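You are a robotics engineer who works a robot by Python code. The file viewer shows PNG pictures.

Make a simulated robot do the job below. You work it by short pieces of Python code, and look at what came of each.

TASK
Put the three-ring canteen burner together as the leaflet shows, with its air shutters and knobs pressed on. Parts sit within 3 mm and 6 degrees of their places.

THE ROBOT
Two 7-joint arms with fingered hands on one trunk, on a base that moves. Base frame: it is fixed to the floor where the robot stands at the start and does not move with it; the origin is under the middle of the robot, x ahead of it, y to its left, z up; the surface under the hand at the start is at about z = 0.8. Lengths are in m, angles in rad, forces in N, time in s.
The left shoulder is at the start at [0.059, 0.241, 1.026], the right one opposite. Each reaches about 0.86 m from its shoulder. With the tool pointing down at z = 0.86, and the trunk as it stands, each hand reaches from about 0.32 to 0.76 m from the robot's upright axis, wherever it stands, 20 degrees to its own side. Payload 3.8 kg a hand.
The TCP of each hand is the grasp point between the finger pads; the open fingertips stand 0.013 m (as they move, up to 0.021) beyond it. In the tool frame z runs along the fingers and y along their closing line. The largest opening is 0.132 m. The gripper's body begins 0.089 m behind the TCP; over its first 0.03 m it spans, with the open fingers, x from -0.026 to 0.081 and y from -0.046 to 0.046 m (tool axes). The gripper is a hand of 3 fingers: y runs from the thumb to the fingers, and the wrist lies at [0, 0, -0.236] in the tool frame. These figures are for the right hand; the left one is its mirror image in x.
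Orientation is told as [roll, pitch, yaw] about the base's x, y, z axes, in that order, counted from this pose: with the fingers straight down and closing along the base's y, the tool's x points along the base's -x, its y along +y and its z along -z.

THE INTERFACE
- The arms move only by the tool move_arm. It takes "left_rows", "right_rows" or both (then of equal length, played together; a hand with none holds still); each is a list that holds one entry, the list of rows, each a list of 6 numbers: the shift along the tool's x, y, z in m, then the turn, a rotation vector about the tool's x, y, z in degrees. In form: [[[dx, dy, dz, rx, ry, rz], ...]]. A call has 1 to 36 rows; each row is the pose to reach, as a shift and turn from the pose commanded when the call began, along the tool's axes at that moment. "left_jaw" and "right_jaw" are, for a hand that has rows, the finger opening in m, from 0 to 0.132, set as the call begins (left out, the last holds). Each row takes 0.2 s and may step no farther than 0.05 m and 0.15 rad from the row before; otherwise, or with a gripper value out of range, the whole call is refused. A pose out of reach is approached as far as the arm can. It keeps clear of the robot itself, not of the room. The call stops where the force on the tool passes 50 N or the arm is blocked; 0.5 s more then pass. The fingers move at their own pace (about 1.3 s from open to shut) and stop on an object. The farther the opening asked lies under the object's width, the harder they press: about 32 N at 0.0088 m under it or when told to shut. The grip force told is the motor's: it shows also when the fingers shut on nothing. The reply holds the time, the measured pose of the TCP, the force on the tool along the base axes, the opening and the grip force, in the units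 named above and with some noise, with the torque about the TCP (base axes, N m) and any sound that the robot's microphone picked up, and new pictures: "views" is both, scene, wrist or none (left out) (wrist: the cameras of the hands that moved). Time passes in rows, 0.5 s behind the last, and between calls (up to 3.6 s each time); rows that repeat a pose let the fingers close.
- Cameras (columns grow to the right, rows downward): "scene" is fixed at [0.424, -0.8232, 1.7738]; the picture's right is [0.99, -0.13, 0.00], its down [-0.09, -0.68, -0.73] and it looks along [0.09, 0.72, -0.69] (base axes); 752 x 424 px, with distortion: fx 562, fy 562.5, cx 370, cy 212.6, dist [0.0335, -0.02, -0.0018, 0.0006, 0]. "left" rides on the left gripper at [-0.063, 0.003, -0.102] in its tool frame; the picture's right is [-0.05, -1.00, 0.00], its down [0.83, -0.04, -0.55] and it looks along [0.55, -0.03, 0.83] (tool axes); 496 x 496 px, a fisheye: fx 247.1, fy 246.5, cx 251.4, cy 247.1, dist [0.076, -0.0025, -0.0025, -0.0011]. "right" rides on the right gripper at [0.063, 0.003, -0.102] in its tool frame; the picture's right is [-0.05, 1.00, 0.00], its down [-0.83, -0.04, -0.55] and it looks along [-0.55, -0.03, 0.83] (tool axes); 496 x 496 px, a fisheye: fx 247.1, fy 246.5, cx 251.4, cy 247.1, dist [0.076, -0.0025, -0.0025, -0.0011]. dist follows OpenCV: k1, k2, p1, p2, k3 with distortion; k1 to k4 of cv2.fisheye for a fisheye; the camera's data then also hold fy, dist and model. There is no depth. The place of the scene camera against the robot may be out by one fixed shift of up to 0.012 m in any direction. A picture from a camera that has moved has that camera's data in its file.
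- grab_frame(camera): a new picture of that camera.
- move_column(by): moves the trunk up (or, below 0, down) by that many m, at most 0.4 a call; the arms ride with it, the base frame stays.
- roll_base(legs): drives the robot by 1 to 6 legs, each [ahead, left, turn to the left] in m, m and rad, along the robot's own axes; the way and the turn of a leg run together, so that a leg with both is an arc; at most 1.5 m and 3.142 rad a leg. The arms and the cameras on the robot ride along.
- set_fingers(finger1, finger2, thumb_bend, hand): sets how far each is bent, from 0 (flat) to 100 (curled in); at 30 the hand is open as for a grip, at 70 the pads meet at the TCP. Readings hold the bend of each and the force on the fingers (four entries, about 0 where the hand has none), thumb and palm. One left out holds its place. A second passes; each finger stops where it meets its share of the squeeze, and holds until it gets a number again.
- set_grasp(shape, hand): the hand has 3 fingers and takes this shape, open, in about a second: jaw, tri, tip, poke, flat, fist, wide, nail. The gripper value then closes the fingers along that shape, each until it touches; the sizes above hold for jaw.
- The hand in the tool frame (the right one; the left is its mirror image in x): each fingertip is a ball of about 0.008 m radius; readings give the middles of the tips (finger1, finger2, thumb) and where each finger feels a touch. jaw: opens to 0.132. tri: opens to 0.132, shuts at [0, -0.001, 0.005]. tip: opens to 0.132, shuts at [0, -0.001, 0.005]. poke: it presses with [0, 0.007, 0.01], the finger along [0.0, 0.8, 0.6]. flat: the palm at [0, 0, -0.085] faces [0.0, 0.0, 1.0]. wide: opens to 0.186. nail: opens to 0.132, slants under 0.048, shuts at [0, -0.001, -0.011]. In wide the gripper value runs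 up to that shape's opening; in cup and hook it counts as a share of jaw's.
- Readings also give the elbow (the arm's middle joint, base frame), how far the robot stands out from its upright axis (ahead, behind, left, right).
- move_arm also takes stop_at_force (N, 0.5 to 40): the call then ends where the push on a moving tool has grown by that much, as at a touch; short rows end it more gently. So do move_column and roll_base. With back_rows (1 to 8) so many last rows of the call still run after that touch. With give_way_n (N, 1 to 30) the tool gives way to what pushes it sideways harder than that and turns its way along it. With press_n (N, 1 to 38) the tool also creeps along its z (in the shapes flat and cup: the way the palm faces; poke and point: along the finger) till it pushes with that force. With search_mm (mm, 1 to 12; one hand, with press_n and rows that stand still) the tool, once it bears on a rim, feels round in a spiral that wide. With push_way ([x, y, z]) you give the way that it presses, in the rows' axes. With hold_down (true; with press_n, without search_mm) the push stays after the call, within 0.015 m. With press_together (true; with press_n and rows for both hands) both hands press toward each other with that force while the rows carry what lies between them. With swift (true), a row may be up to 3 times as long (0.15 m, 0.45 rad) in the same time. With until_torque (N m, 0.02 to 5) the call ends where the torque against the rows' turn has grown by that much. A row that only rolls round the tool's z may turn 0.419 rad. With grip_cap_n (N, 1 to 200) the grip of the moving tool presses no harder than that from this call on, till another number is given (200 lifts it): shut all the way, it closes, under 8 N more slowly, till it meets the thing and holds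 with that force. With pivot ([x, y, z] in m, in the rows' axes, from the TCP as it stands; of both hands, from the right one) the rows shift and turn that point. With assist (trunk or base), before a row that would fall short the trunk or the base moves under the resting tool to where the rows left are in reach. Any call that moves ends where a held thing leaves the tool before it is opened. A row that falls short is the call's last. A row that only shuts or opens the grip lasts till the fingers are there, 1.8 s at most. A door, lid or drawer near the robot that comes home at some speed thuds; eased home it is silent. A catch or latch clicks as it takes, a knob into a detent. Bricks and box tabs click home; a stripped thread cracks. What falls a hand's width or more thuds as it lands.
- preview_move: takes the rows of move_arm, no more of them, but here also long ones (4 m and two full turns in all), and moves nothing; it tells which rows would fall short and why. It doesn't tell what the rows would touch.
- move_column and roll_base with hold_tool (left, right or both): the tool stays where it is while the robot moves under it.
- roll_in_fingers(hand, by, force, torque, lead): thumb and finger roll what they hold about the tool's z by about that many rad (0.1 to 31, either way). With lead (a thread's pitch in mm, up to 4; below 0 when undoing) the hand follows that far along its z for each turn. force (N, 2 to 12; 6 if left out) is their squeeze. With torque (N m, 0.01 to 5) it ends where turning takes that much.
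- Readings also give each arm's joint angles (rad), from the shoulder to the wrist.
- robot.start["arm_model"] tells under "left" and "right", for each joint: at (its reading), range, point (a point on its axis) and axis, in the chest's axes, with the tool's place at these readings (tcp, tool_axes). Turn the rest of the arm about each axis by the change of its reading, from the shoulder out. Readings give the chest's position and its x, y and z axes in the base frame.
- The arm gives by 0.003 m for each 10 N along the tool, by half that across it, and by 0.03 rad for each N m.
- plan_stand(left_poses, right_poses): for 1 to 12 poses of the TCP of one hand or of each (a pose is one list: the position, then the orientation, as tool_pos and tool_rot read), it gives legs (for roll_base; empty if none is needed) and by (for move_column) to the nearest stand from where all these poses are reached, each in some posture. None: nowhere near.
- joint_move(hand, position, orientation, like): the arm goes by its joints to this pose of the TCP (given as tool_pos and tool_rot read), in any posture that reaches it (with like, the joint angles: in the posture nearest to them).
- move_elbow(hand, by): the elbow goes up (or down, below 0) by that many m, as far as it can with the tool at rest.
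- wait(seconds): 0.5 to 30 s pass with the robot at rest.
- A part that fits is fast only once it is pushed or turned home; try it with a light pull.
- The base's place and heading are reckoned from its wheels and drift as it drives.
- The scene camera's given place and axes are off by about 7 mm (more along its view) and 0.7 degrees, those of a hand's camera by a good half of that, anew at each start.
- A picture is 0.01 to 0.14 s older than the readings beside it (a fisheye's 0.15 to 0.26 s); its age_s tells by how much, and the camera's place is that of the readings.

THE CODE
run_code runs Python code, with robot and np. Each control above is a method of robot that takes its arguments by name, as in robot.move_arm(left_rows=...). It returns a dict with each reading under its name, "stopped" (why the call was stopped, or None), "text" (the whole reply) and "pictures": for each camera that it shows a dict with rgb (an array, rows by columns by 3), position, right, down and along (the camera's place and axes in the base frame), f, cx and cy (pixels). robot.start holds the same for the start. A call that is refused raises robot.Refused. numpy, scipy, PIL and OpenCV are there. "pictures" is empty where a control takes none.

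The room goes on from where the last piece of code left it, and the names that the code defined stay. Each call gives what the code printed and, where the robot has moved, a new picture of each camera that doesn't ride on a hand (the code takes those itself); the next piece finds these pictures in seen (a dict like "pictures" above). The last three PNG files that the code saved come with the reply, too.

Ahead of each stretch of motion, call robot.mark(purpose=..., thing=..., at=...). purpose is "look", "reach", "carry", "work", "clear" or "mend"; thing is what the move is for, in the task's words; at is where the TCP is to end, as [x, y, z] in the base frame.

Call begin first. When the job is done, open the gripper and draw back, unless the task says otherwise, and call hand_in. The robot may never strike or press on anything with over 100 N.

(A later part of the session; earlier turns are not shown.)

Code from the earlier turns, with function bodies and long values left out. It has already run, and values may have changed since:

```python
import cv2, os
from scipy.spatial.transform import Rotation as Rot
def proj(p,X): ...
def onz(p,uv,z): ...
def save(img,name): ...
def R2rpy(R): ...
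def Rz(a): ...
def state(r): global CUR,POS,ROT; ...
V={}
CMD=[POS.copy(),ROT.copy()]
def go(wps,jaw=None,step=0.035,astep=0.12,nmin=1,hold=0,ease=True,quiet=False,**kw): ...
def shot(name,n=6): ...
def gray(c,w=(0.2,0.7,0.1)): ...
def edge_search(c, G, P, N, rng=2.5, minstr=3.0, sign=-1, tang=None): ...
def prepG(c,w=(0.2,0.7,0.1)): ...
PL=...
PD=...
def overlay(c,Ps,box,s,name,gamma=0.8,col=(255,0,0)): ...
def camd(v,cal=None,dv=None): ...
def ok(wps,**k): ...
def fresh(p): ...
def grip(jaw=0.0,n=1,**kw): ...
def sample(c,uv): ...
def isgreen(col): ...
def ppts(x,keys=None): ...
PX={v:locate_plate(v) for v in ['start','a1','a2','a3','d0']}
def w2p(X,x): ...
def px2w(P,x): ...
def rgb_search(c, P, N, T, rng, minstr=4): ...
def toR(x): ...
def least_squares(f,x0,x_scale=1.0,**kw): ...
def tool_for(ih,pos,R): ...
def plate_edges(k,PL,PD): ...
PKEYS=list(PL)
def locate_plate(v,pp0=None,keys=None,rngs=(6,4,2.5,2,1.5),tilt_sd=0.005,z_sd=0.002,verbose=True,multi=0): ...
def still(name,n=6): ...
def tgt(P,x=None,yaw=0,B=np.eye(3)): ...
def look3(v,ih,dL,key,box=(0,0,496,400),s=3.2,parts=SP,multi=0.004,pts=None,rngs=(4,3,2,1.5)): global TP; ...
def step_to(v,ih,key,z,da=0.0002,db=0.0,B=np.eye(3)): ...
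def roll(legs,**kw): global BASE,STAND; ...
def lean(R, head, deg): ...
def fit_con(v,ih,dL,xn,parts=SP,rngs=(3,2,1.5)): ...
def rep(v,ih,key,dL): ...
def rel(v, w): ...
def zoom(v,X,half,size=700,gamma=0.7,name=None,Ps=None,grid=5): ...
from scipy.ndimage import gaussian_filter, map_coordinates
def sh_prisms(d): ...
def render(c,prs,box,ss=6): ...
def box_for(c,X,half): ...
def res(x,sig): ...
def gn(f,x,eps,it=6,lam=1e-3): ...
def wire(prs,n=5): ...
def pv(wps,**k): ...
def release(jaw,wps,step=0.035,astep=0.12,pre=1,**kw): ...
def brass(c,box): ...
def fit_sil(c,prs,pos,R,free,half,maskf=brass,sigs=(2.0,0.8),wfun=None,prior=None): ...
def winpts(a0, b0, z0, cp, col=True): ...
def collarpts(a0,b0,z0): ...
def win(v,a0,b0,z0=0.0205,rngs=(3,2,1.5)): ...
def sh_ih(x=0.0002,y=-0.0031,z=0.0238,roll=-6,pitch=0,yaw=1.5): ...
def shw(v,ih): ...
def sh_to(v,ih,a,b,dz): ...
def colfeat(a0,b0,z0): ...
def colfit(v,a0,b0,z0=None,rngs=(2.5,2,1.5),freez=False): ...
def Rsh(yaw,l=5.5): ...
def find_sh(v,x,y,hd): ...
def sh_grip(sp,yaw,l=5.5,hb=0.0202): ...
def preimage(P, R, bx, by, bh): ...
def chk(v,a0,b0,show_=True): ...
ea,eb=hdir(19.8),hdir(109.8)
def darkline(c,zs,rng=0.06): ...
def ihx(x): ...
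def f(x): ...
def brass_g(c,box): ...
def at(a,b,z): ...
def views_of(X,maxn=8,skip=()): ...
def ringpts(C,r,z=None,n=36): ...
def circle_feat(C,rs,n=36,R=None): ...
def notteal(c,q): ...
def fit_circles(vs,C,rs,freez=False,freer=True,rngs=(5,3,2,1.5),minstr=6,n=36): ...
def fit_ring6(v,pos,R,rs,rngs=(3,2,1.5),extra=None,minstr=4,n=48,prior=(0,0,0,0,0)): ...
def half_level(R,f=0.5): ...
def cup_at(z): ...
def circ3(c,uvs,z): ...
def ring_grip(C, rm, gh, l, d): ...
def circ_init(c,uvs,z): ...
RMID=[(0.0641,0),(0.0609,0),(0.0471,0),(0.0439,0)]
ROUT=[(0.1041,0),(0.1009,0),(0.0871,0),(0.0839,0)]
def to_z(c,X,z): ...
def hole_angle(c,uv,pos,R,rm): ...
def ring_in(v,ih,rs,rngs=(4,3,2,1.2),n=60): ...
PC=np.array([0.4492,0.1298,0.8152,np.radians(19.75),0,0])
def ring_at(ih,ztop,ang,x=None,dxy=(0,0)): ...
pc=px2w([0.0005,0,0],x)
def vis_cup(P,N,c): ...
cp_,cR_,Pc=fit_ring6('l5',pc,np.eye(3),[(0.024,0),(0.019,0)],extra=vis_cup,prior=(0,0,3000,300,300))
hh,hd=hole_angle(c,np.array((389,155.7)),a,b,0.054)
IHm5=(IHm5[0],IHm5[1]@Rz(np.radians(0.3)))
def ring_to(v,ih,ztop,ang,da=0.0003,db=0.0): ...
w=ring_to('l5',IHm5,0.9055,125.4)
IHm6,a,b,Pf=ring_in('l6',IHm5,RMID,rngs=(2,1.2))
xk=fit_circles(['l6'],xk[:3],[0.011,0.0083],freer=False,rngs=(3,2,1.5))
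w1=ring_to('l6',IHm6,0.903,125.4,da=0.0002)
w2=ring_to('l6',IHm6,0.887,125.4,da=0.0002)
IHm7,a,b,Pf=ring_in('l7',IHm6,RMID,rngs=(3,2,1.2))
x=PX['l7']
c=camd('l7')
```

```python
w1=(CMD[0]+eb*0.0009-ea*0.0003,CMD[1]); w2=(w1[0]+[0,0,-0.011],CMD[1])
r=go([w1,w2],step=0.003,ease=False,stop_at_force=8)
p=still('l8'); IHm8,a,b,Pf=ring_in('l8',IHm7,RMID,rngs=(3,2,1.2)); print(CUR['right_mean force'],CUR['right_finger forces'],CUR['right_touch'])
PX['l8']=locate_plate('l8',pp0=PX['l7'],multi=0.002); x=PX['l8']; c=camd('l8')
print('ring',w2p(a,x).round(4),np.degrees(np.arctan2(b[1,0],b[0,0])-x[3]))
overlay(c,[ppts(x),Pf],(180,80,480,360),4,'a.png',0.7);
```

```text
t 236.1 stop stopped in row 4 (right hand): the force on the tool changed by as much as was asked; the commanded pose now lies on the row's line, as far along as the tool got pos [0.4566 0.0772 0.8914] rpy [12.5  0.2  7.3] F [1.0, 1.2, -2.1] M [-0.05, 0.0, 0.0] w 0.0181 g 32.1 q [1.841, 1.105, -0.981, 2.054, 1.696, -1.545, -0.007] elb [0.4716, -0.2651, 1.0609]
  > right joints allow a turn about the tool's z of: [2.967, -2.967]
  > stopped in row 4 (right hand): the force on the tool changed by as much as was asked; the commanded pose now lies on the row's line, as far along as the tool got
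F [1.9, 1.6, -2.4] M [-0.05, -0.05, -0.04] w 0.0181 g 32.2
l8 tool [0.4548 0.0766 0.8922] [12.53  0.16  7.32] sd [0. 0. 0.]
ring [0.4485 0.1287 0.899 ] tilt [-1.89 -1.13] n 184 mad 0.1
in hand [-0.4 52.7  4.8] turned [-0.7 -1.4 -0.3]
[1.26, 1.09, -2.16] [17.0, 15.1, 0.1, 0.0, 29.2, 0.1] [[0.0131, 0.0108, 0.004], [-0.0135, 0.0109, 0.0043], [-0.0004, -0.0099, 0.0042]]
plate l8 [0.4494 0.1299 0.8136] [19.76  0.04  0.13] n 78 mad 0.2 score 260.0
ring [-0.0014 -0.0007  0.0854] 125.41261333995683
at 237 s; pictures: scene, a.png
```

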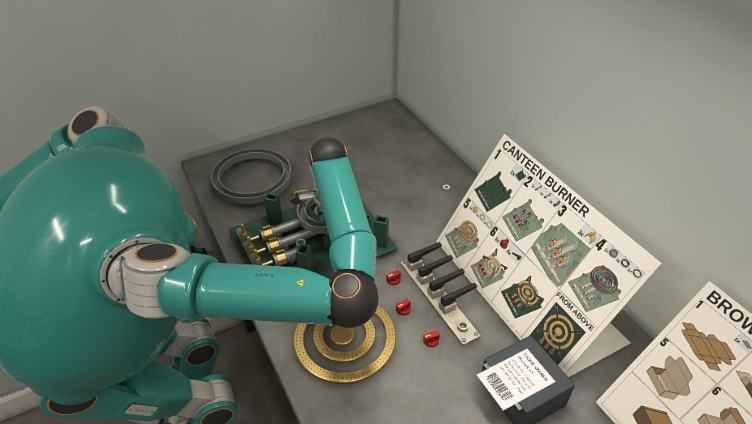

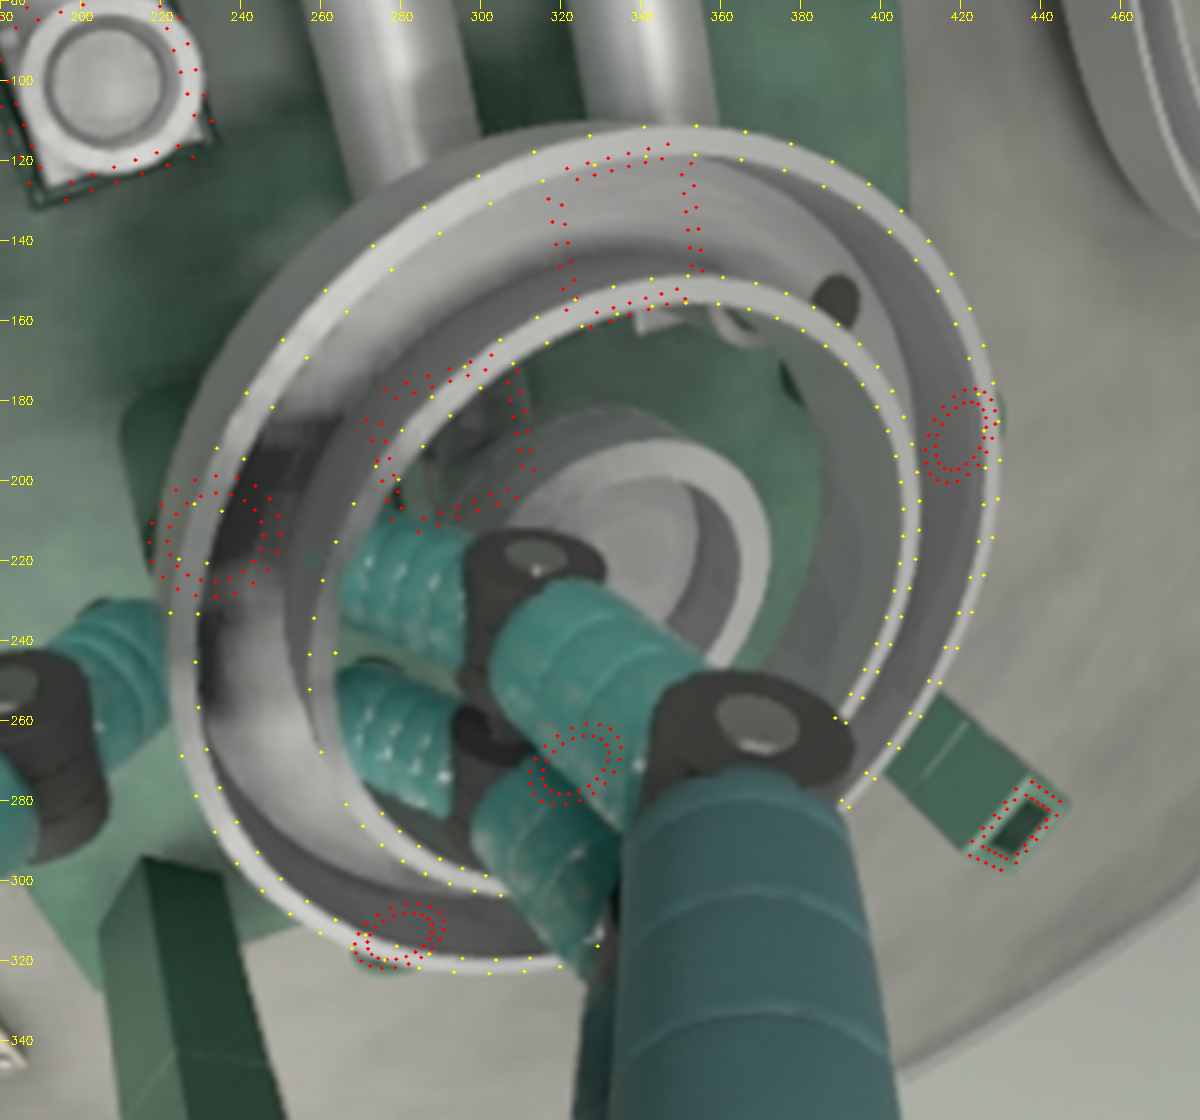

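```python
import copy,scipy.sparse as sps
BV=['g0','f5','f6','h13','i4','k4','l5','l6','l7','l8','h5','g5','g8','e5','e2','d0']
GG={v:prepG(V[v]) for v in BV}; CC={v:camd(v) for v in BV}
gk=['zr','zp','zs','ri','ro','pa','pb','pw','si','so']; lk=['rN','rM','rFR','rL','pNR','pNL','pFL','pFR']
def geo(g):
    pd=dict(PD,**dict(zip(gk,g[:len(gk)]))); pl=dict(PL); 
    for i,k in enumerate(lk): pl[k]=g[len(gk)+2*i:len(gk)+2*i+2]
    E=[plate_edges(k,pl,pd) for k in PKEYS]; return np.vstack([e[0] for e in E]),np.vstack([e[1] for e in E]),np.concatenate([[k]*len(e[0]) for k,e in zip(PKEYS,E)])
g0_=np.r_[[PD[k] for k in gk],np.ravel([PL[k] for k in lk])]; ng=len(g0_)
xs=np.array([PX[v] for v in BV]); g=g0_.copy(); kf=np.zeros(3)
def cmod(c,kf):
    q=dict(c); q['f']=c['f']*(1+kf[0]*10); q['fy']=c['fy']*(1+kf[0]*10); q['cx']=c['cx']+kf[1]*1000; q['cy']=c['cy']+kf[2]*1000; return q
for it,rng in enumerate((2.5,2,1.5,1.5)):
    P,N,K=geo(g); D=[]
    for v,x in zip(BV,xs):
        c=cmod(CC[v],kf); R=toR(x); Pw,Nw=P@R.T+x[:3],N@R.T; facing=np.sum((c['position']-Pw)*Nw,1)/np.linalg.norm(c['position']-Pw,axis=1)
        q,n,st,k=edge_search(c,GG[v],Pw,Nw,rng,2.5); k&=(facing>0.08)&isgreen(sample(c,q-n*1.5))&notteal(c,q-n*1.5); D.append((q,n,k))
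    def f(y):
        P=geo(y[:ng])[0]; r=[]
        for i,v in enumerate(BV):
            x=y[ng+3+6*i:ng+9+6*i]; q,n,k=D[i]; r.append(np.sum((proj(cmod(CC[v],y[ng:ng+3]),P[k]@toR(x).T+x[:3])-q[k])*n[k],1)); r.append(x[4:6]*100)
        pr=(y[:ng]-g0_)*np.r_[[20]*2,1e4,[100]*7,[300]*8,[1500]*8]
        return np.concatenate(r+[pr,y[ng:ng+3]*1e5])
    s=least_squares(f,np.r_[g,kf,xs.ravel()],loss='cauchy',f_scale=0.4,x_scale=0.001,max_nfev=12); g=s.x[:ng]; kf=s.x[ng:ng+3]; xs=s.x[ng+3:].reshape(-1,6)
    print(it,np.median(abs(s.fun)).round(3),dict(zip(gk,(g[:len(gk)]*1000).round(1))),((g-g0_)[len(gk):]*1000).round(1))
for v,x,d in zip(BV,xs,D): print(v,x[:3].round(4),np.degrees(x[3:]).round(2),d[2].sum())
```

```text
0 0.18 {'zr': np.float64(49.4), 'zp': np.float64(81.8), 'zs': np.float64(9.0), 'ri': np.float64(6.6), 'ro': np.float64(10.0), 'pa': np.float64(10.5), 'pb': np.float64(7.5), 'pw': np.float64(3.1), 'si': np.float64(13.2), 'so': np.float64(15.6)} [ 0.3  0.5 -0.1  0.2 -0.3  0.4  0.3 -0.  -0.   0.   1.  -0.3 -0.7 -0.5
 -0.7  0.1]
1 0.17 {'zr': np.float64(49.3), 'zp': np.float64(81.6), 'zs': np.float64(9.0), 'ri': np.float64(6.6), 'ro': np.float64(9.9), 'pa': np.float64(10.3), 'pb': np.float64(7.4), 'pw': np.float64(3.3), 'si': np.float64(13.2), 'so': np.float64(15.6)} [ 0.2  0.5 -0.2  0.1 -0.4  0.2  0.4 -0.3 -0.1 -0.   1.3 -0.3 -0.6 -0.9
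 -0.6 -0. ]
2 0.16 {'zr': np.float64(49.3), 'zp': np.float64(81.7), 'zs': np.float64(9.0), 'ri': np.float64(6.6), 'ro': np.float64(9.9), 'pa': np.float64(10.3), 'pb': np.float64(7.3), 'pw': np.float64(3.5), 'si': np.float64(13.2), 'so': np.float64(15.6)} [ 0.1  0.6 -0.3  0.1 -0.5  0.2  0.4 -0.5 -0.1 -0.   1.4 -0.4 -0.5 -1.
 -0.6  0. ]
3 0.179 {'zr': np.float64(49.3), 'zp': np.float64(81.7), 'zs': np.float64(9.0), 'ri': np.float64(6.6), 'ro': np.float64(9.9), 'pa': np.float64(10.3), 'pb': np.float64(7.2), 'pw': np.float64(3.6), 'si': np.float64(13.2), 'so': np.float64(15.6)} [ 0.2  0.6 -0.3  0.1 -0.6  0.2  0.4 -0.5 -0.  -0.1  1.4 -0.5 -0.4 -1.
 -0.7  0.1]
g0 [0.4464 0.1296 0.8166] [20.    0.68  0.16] 136
f5 [0.4475 0.1316 0.8145] [19.76  0.32  0.18] 124
f6 [0.4494 0.13   0.8158] [19.78  0.3  -0.04] 139
h13 [0.4487 0.1266 0.816 ] [19.82 -0.09  0.06] 109
i4 [0.4488 0.1273 0.815 ] [19.84 -0.21  0.2 ] 95
k4 [0.4493 0.1305 0.8145] [20.14  1.35  0.44] 101
l5 [0.4473 0.1276 0.8153] [20.05 -0.12  0.32] 83
l6 [0.4484 0.1292 0.8157] [20.01 -0.05  0.41] 83
l7 [0.4476 0.1286 0.8141] [20.07 -0.13  0.35] 76
l8 [0.4497 0.1297 0.8143] [19.81  0.09 -0.04] 71
h5 [0.4471 0.1273 0.8145] [19.95 -0.08  0.2 ] 93
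g5 [0.4483 0.1261 0.8153] [19.87 -0.    0.15] 102
g8 [0.4489 0.1266 0.8138] [19.87 -0.06  0.27] 111
e5 [0.4493 0.1255 0.8157] [19.39 -0.    0.05] 133
e2 [0.4471 0.1278 0.8159] [19.68  0.77  0.  ] 122
d0 [0.4471 0.1251 0.8135] [19.62 -0.17  0.17] 133
at 237 s; pictures: none, as the robot has not moved
```

```python
PD.update(dict(zip(gk,g[:len(gk)])))
for v,x in zip(BV,xs): PX[v]=x.copy()
def pins_rep(v,ih,rm,ang0,keys,H=0.0355):
    p=V[v]; x=PX[v]; a=p['tp']+p['tR']@ih[0]; b=p['tR']@ih[1]; out=[]
    for k,an in zip(keys,(0,125,-125)):
        q=w2p(a+b@[rm*np.cos(np.radians(an)),rm*np.sin(np.radians(an)),-H],x); out.append((k,((q-[*PL[k],PD['zr']])*1000).round(1)))
    print(v,out)
for v in ('l5','l6','l7','l8'):
    best=None
    for x0 in (PX['l6'],PX['l7'],PX['l8'],PX['l5']):
        x=locate_plate(v,pp0=x0,rngs=(2,1.5,1.2),tilt_sd=0.01,z_sd=0.003)
    
for v,ih in (('l5',IHm5),('l6',IHm6),('l7',IHm7),('l8',IHm8)): pins_rep(v,ih,0.054,125.4,['sL','rN','rM'])
ims=[]
for v in ('l7','l8'):
    ims.append(np.hstack([zoom(v,px2w([*PL[k],PD['z'+k[0]]],PX[v]),0.022,300,Ps=ppts(PX[v]),grid=0,gamma=0.6) for k in ('pNR','pNL','pFL','pFR','sR')]))
save(np.vstack(ims),'a.png')
```

```text
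plate l5 [0.4482 0.1283 0.8143] [19.9  -0.05  0.36] n 79 mad 0.14 score 286.0
plate l5 [0.4482 0.1282 0.8143] [19.89 -0.06  0.36] n 79 mad 0.11 score 287.0
plate l5 [0.4482 0.1282 0.8143] [19.89 -0.05  0.36] n 78 mad 0.15 score 286.0
plate l5 [0.447  0.1275 0.8153] [19.98 -0.24  0.61] n 73 mad 0.08 score 299.0
plate l6 [0.4481 0.1291 0.8157] [19.96 -0.15  0.66] n 74 mad 0.12 score 305.0
plate l6 [0.4481 0.1291 0.8157] [19.95 -0.16  0.66] n 74 mad 0.11 score 305.0
plate l6 [0.4494 0.1301 0.8146] [19.85  0.02  0.4 ] n 82 mad 0.2 score 291.0
plate l6 [0.4492 0.1297 0.8149] [19.83 -0.04  0.42] n 73 mad 0.12 score 288.0
plate l7 [0.4484 0.1288 0.8155] [20.04 -0.19 -0.18] n 45 mad 0.18 score 145.0
plate l7 [0.4474 0.1285 0.8141] [20.   -0.22  0.58] n 73 mad 0.1 score 290.0
plate l7 [0.4489 0.1294 0.813 ] [19.86 -0.07  0.31] n 78 mad 0.21 score 262.0
plate l7 [0.4474 0.1285 0.8141] [20.   -0.22  0.58] n 73 mad 0.12 score 291.0
plate l8 [0.4477 0.1288 0.8154] [19.99 -0.14  0.49] n 74 mad 0.11 score 305.0
plate l8 [0.4477 0.1288 0.8154] [19.99 -0.14  0.48] n 74 mad 0.1 score 305.0
plate l8 [0.4491 0.1298 0.8143] [ 1.989e+01 -1.000e-02  2.400e-01] n 77 mad 0.27 score 264.0
plate l8 [0.4487 0.1292 0.8147] [19.88 -0.04  0.25] n 67 mad 0.12 score 262.0
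l5 [('sL', array([ 2.7, -0. , 28.5])), ('rN', array([ 2.3, -0.1, 28.4])), ('rM', array([ 2.5, -0.4, 28.6]))]
l6 [('sL', array([-0.4,  0.6,  5.4])), ('rN', array([-0.8,  0.6,  5.3])), ('rM', array([-0.6,  0.2,  5.6]))]
l7 [('sL', array([ 1.3, -0.4, -1.4])), ('rN', array([ 0.9, -0.5, -1.2])), ('rM', array([ 1.1, -0.8, -0.2]))]
l8 [('sL', array([-0.1, -0.2, -1. ])), ('rN', array([-0.1, -0.2, -1.1])), ('rM', array([-0.2, -0.3,  1.8]))]
at 237 s; pictures: a.png
```

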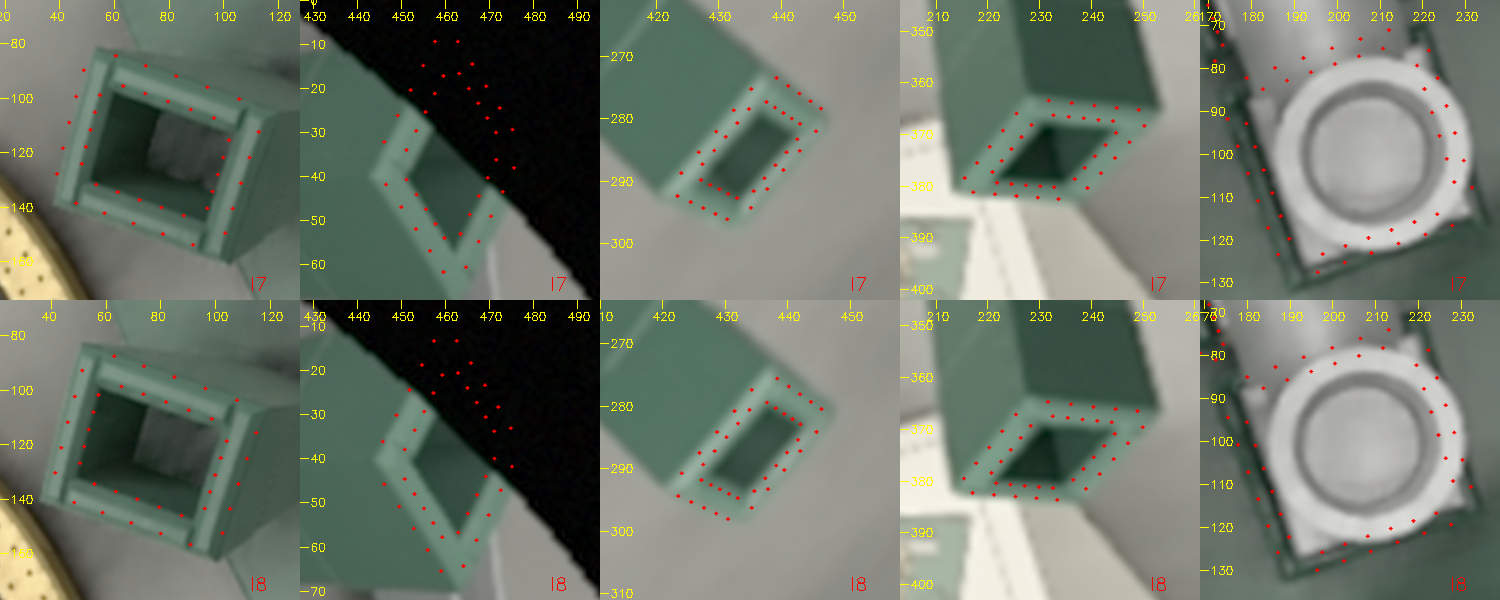

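```python
xb={'l5':locate_plate('l5',pp0=PX['l5'],rngs=(2,1.5,1.2),tilt_sd=0.01,z_sd=0.003),'l6':locate_plate('l6',pp0=PX['l6'],rngs=(2,1.5,1.2),tilt_sd=0.01,z_sd=0.003),'l7':locate_plate('l7',pp0=PX['l7'],rngs=(2,1.5,1.2),tilt_sd=0.01,z_sd=0.003),'l8':locate_plate('l8',pp0=PX['l7'],rngs=(2,1.5,1.2),tilt_sd=0.01,z_sd=0.003)}
PX.update(xb); rows=[]
for v,ih in (('l5',IHm5),('l6',IHm6),('l8',IHm8)):
    pins_rep(v,ih,0.054,125.4,['sL','rN','rM']); x=PX[v]; ims=[]
    for k in ('sL','rN','rFR','rL'):
        r=0.011 if k=='sL' else 0.010; z=0.0500 if k=='sL' else PD['zr']
        Ps=[px2w(ringpts([*PL[k],z],r,n=48),x),px2w(ringpts([*PL[k],z],0.0083 if k=='sL' else 0.0066,n=36),x),px2w(ringpts([*PL[k],0.004],r,n=36),x)]
        ims.append(zoom(v,px2w([*PL[k],z],x),0.02,370,Ps=Ps,grid=0,gamma=0.55))
    rows.append(np.hstack(ims))
save(np.vstack(rows),'a.png')
```

```text
plate l5 [0.447  0.1275 0.8153] [19.98 -0.24  0.61] n 73 mad 0.08 score 299.0
plate l6 [0.4481 0.1291 0.8157] [19.96 -0.15  0.66] n 74 mad 0.12 score 305.0
plate l7 [0.4474 0.1285 0.8141] [20.   -0.22  0.58] n 73 mad 0.1 score 290.0
plate l8 [0.4477 0.1288 0.8154] [19.99 -0.14  0.48] n 74 mad 0.1 score 305.0
l5 [('sL', array([ 2.5, -0. , 28.4])), ('rN', array([ 2.2, -0.1, 28.3])), ('rM', array([ 2.4, -0.3, 29. ]))]
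l6 [('sL', array([-0.4,  0.6,  5.2])), ('rN', array([-0.7,  0.6,  5.2])), ('rM', array([-0.5,  0.3,  5.8]))]
l8 [('sL', array([ 1.8,  0.1, -2.4])), ('rN', array([ 1.4,  0. , -2.4])), ('rM', array([ 1.5, -0.3,  1.3]))]
at 237 s; pictures: a.png
```

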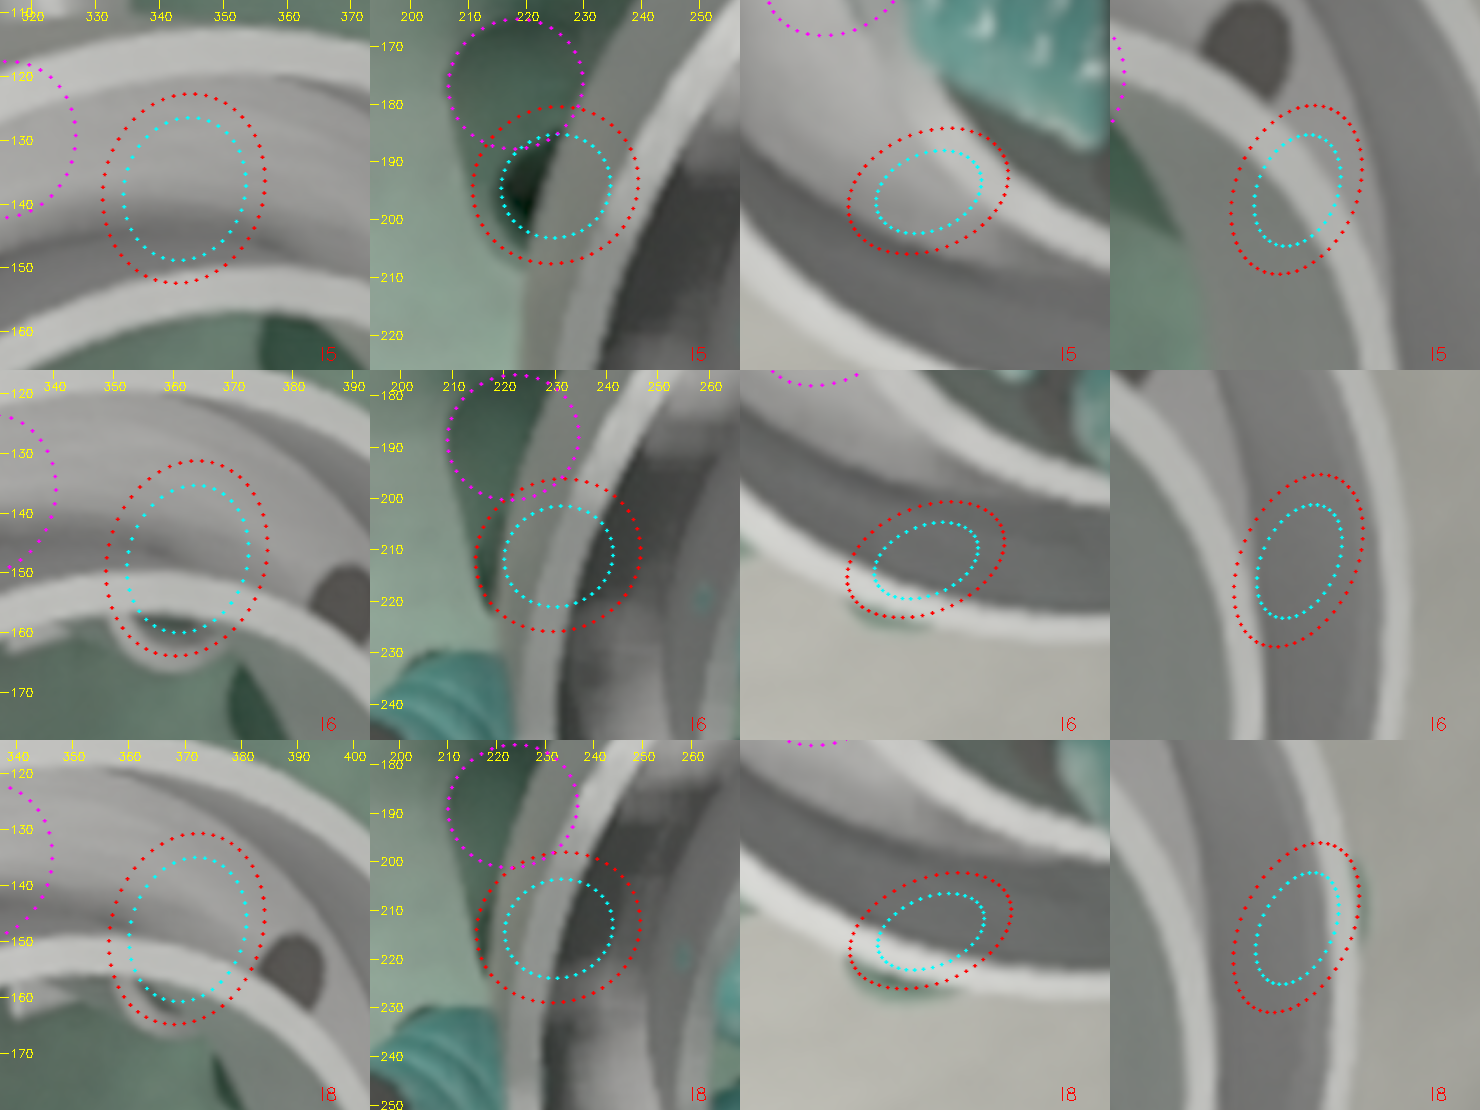

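```python
r=grip(0.024,n=3)
p=shot('l9'); c=camd('l9')
best=[]
for dz in (0,0.004,0.008):
    a0=p['tp']+p['tR']@IHm8[0]-[0,0,dz]
    a,b,Pf=fit_ring6('l9',a0,Rz(PC[3]+np.radians(125.4)),RMID,rngs=(3,2,1.2),n=60); best.append((len(Pf),a,b,Pf))
_,a,b,Pf=max(best,key=lambda t:t[0])
overlay(c,[Pf],(180,80,480,360),4,'a.png',0.7);
```

```text
t 237.9 stop None pos [0.4561 0.077  0.8917] rpy [12.5  0.2  7.8] F [0.8, 0.0, 0.6] M [0.03, -0.03, -0.03] w 0.025 g 0.0 q [1.841, 1.107, -0.979, 2.054, 1.698, -1.545, -0.014] elb [0.4692, -0.2657, 1.0625]
  > right joints allow a turn about the tool's z of: [2.967, -2.967]
  tips [[0.0118, 0.0192, 0.0053], [-0.012, 0.0185, 0.0044], [0.0008, -0.0187, 0.0033]] [0.4, 0.0, 0.1, 0.0, 0.2, 0.1]
l9 tool [0.4551 0.077  0.891 ] [12.48  0.26  7.81] sd [0. 0. 0.]
ring [0.4489 0.1294 0.8953] tilt [-1.53 -3.52] n 77 mad 0.34
ring [0.4495 0.1296 0.8908] tilt [ 0.51 -1.2 ] n 146 mad 0.23
ring [0.4495 0.1296 0.89  ] tilt [0.48 0.24] n 181 mad 0.1
at 238 s; pictures: scene, a.png
```

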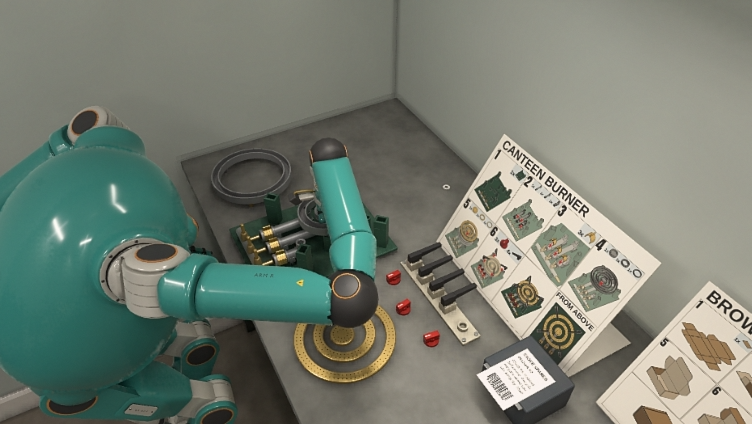

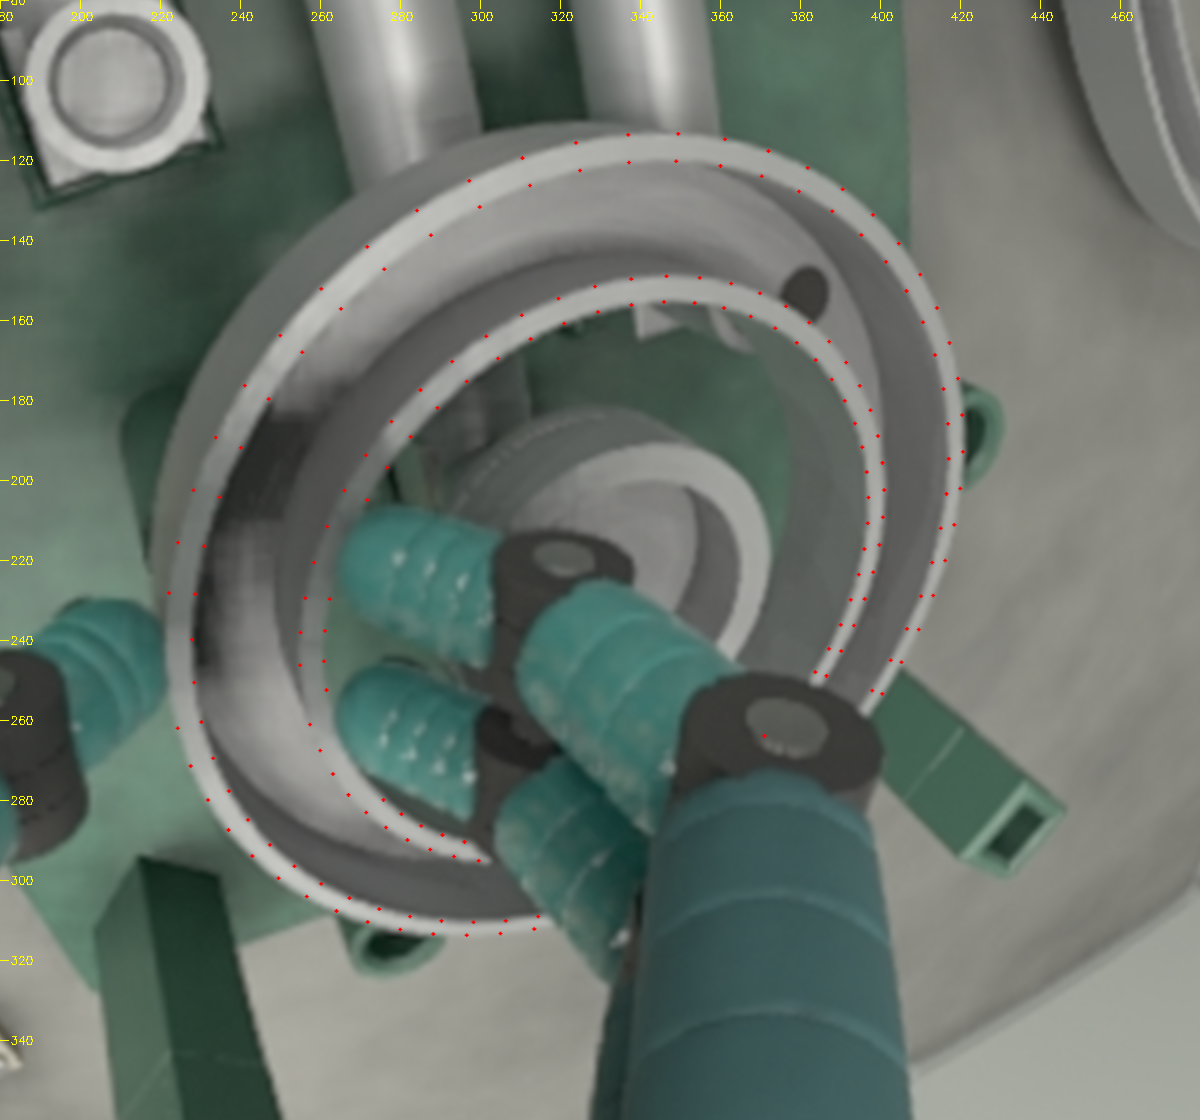

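```python
fresh(V['l9']); MIDC=a.copy()
OC=np.array([0.2668,0.3625,0.837]); gh=334.6
G,Rg=ring_grip(OC,0.0935,gh,20,0.0105); print(G,np.degrees(R2rpy(Rg)))
end=CMD[0]+[0,0,0.03]
wps=[(end,CMD[1]),(np.array([0.43,0.14,0.945]),Rsh(22,14)),(G+[0.02,-0.06,0.10],Rsh(55,19)),(G+[0,0,0.05],Rg)]
if ok(wps) and ok(wps+[(G,Rg)]):
    robot.mark(purpose='reach',thing='outer ring burner body',at=list(map(float,G)))
    go(wps,step=0.033)
    p=still('m1'); c=camd('m1')
    op1,oR1,Pf=fit_ring6('m1',OC,np.eye(3),ROUT,rngs=(4,2.5,1.5,1.2),n=90)
    overlay(c,[Pf],(0,0,496,496),2.4,'a.png',0.7)
```

```text
[0.3524593  0.32182597 0.83101916] [2.00000000e+01 1.27222187e-14 6.46000000e+01]
t 240.7 stop None pos [0.3541 0.3213 0.8812] rpy [20.1  0.1 64.4] F [-0.1, 0.7, -0.1] M [-0.01, 0.01, 0.03] w 0.024 g 0.0 q [2.047, 0.286, -1.063, 1.262, 1.731, -1.593, -0.956] elb [0.4393, -0.0051, 1.0416]
  > right joints allow a turn about the tool's z of: [4.014, -1.92]
  err mm [ 1.6 -0.5  0.2] deg [-0.08  0.1  -0.2 ]
F [-0.5, 0.7, 0.4] M [-0.03, 0.0, 0.0] w 0.024 g 0.1
m1 tool [0.3526 0.3217 0.8826] [19.89  0.14 64.23] sd [0. 0. 0.]
ring [0.2674 0.3624 0.8374] tilt [-1.26  1.31] n 206 mad 0.25
at 241 s; pictures: scene, a.png
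```

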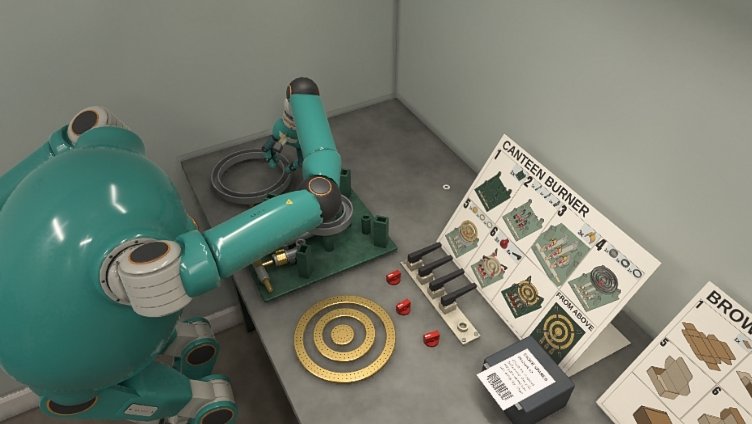

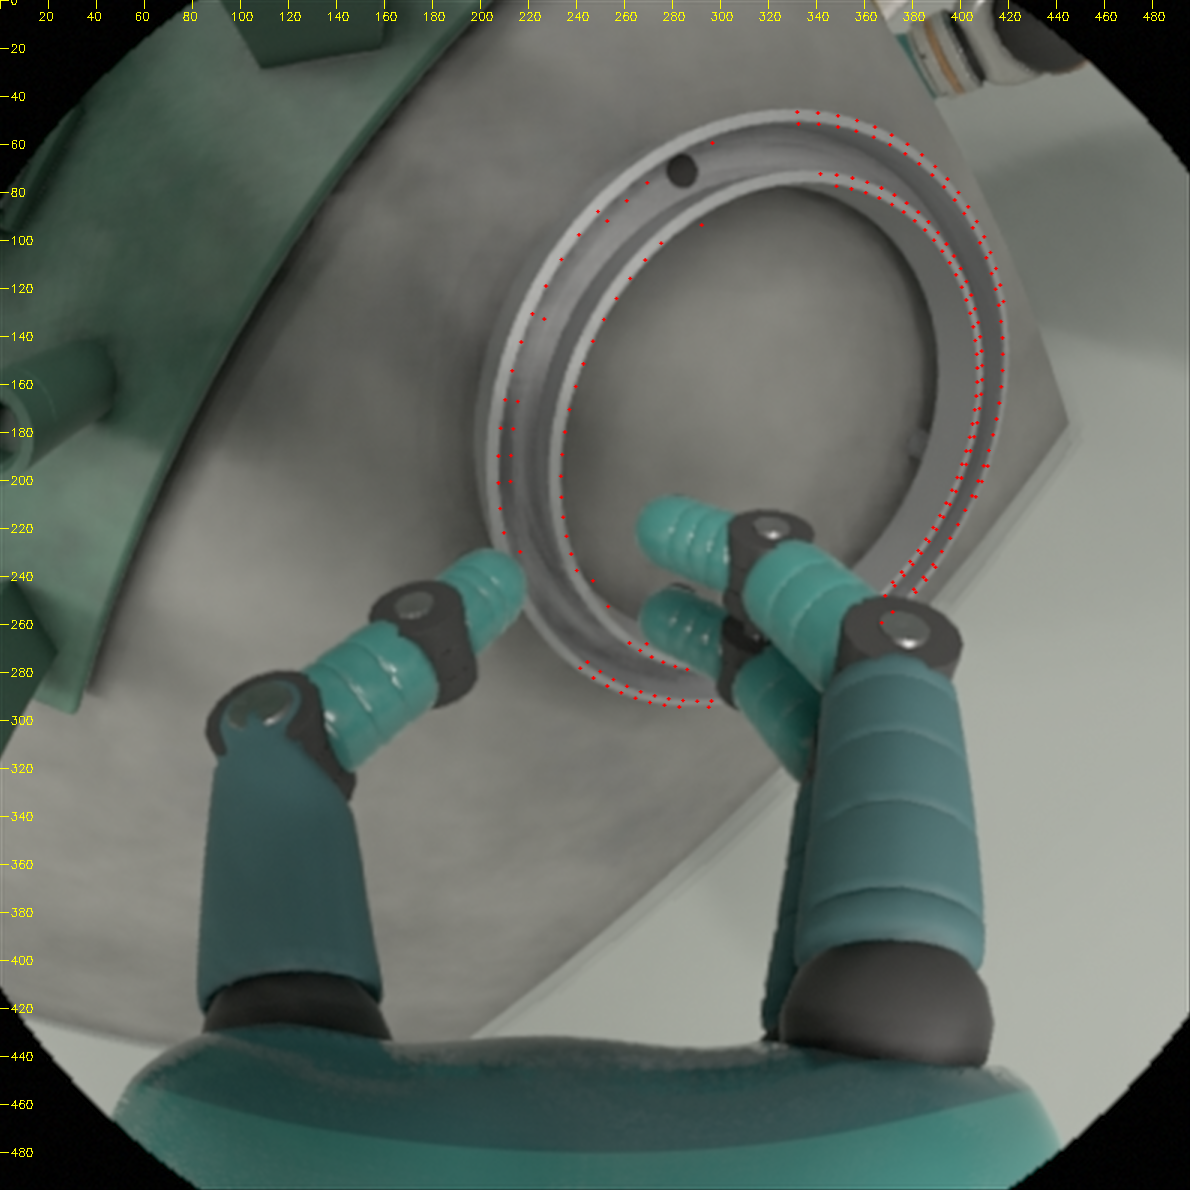

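```python
from scipy.optimize import minimize
def ring_coarse(v,pos,R,rs,span=0.005,tilt=0.03):
    c=camd(v); g=np.log(gray(V[v])+10); rc=[(rs[0][0]+rs[1][0])/2,(rs[2][0]+rs[3][0])/2]
    col=V[v]['rgb']; ok_=~((col[...,2]>col[...,0]*1.2)&(col[...,1]>col[...,0]*1.25)); ok_=cv2.erode(ok_.astype(np.uint8),np.ones((7,7),np.uint8)).astype(np.float32)
    gs={s:gaussian_filter(g,s) for s in (1.0,)}
    a=np.arange(72)*2*np.pi/72; d=np.c_[np.cos(a),np.sin(a),0*a]
    def score(y):
        R_=Rot.from_rotvec([y[3],y[4],0]).as_matrix()@R; P=np.array([[pos+y[:3]+(d*(r+e))@R_.T for e in (-0.0035,0,0.0035)] for r in rc]); U=proj(c,P.reshape(-1,3))
        I=map_coordinates(gs[1.0],[U[:,1],U[:,0]],order=1,mode='nearest').reshape(2,3,-1); m=map_coordinates(ok_,[U[:,1],U[:,0]],order=0).reshape(2,3,-1)[:,1]
        return -np.sum(np.tanh(4*np.minimum(I[:,1]-I[:,0],I[:,1]-I[:,2]))*m)
    rng_=np.random.default_rng(0); Y=rng_.uniform(-1,1,(1500,5))*[span,span,span,tilt,tilt]; Y[0]=0; S=np.array([score(y) for y in Y]); sc=np.array([1,1,1,10,10])*1e-3
    res=[minimize(lambda z:score(z*sc),Y[i]/sc,method='Nelder-Mead',options=dict(initial_simplex=Y[i]/sc+np.vstack([np.zeros(5),np.eye(5)]),maxfev=250)) for i in np.argsort(S)[:5]]
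    y=min(res,key=lambda r:r.fun).x*sc; return pos+y[:3],Rot.from_rotvec([y[3],y[4],0]).as_matrix()@R
op1,oR1,Pf=fit_ring6('m1',*ring_coarse('m1',OC,np.eye(3),ROUT),ROUT,rngs=(1.5,1.2),n=90)
def hole_fit(v,pos,R,rm,uv=None):
    c=camd(v); an,dp=(0.0,0.015) if uv is None else hole_angle(c,np.array(uv,float),pos,R,rm); y=np.array([np.radians(an)*rm,dp,0.0041])
    feat=lambda y: circle_feat(pos+R@[rm*np.cos(y[0]/rm),rm*np.sin(y[0]/rm),-y[1]],[y[2]],24,R)
    for rng in (2.5,1.5,1.2):
        P,N,T=feat(y); q,n,st,k=rgb_search(c,P,N,T,rng,6)
        y=least_squares(lambda y: np.r_[np.sum((proj(c,feat(y)[0][k])-q[k])*n[k],1),(y[2]-0.0041)*3000],y,loss='cauchy',f_scale=0.25,x_scale=0.001).x
    print('hole',np.degrees(y[0]/rm).round(2),(y[1:]*1000).round(1),k.sum()); return np.degrees(y[0]/rm),feat(y)[0]
ha,Ph=hole_fit('m1',op1,oR1,0.094,(284,71))
OP=(op1,oR1@Rz(np.radians(ha))); gh=(ha+62.1)%360; print(gh)
overlay(c,[Pf,Ph],(180,30,440,310),4,'a.png',0.7);
```

```text
ring [0.2693 0.3609 0.8369] tilt [0.12 0.61] n 286 mad 0.1
hole -92.55 [17.2  4.9] 24
329.55364252586025
at 241 s; pictures: a.png
```

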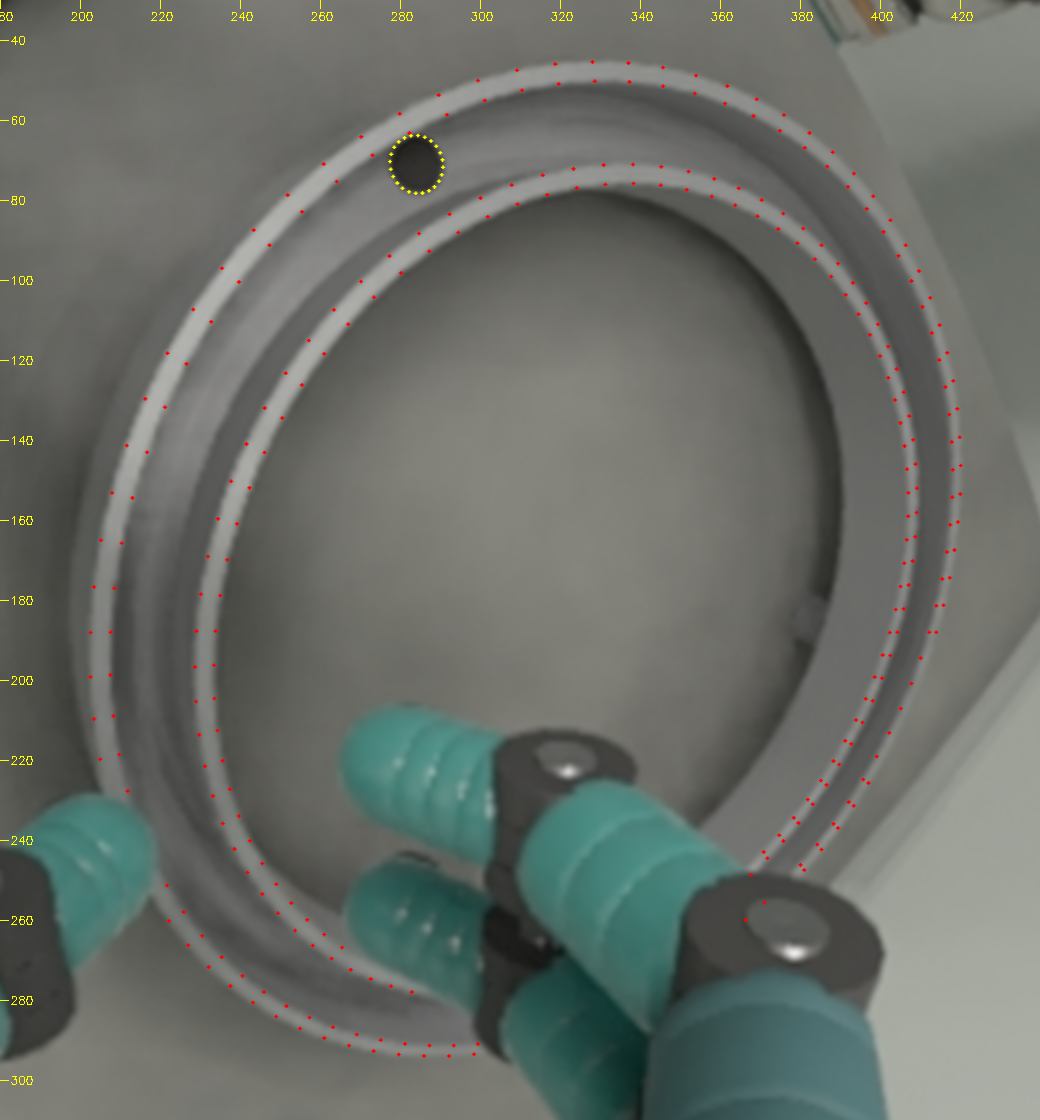

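```python
print('grey pin',hole_angle(c,np.array((381,184.)),*OP,0.094))
gh=330.5; G,Rg=ring_grip(op1,0.0937,gh,20,0.0108)
w=rel('m1',(G,Rg)); print(w[0]-CMD[0])
go([(w[0]+[0,0,0.025],w[1]),w],jaw=0.031,step=0.013,stop_at_force=4)
p=still('m2'); c=camd('m2')
op2,oR2,Pf=fit_ring6('m2',*ring_coarse('m2',*OP,ROUT,0.003,0.015),ROUT,rngs=(1.5,1.2),n=90)
ha2,Ph=hole_fit('m2',op2,oR2,0.094)
print('want',(ring_grip(op2,0.0937,gh,20,0.0108)[0]-p['tp']).round(4),CUR['right_finger forces'])
overlay(c,[Pf,Ph],(140,30,496,340),3.2,'a.png',0.7);
```

```text
grey pin (np.float64(-124.58019571127095), np.float64(0.03531793061126326))
[-0.00057351 -0.0076112  -0.05198961]
t 243.7 stop None pos [0.3527 0.3144 0.8302] rpy [20.1 -0.2 60.7] F [0.0, 0.8, -0.6] M [0.03, 0.03, -0.01] w 0.0311 g 0.1 q [1.953, 0.323, -1.124, 1.356, 1.669, -1.491, -0.89] elb [0.4411, -0.021, 1.0143]
  > right joints allow a turn about the tool's z of: [3.84, -2.094]
  err mm [0.8 0.2 1.2] deg [ 0.07 -0.04 -0.14]
F [0.4, -0.5, 0.1] M [0.01, 0.01, 0.03] w 0.0311 g 0.0
m2 tool [0.3523 0.3132 0.8295] [20.16 -0.17 60.78] sd [0. 0. 0.]
ring [0.2694 0.3613 0.836 ] tilt [0.2 0.5] n 297 mad 0.11
hole 0.47 [16.   4.9] 18
want [-0.0002  0.0013  0.0002] [0.0, 0.1, 0.1, 0.0, 0.0, 0.1]
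at 244 s; pictures: scene, a.png
```

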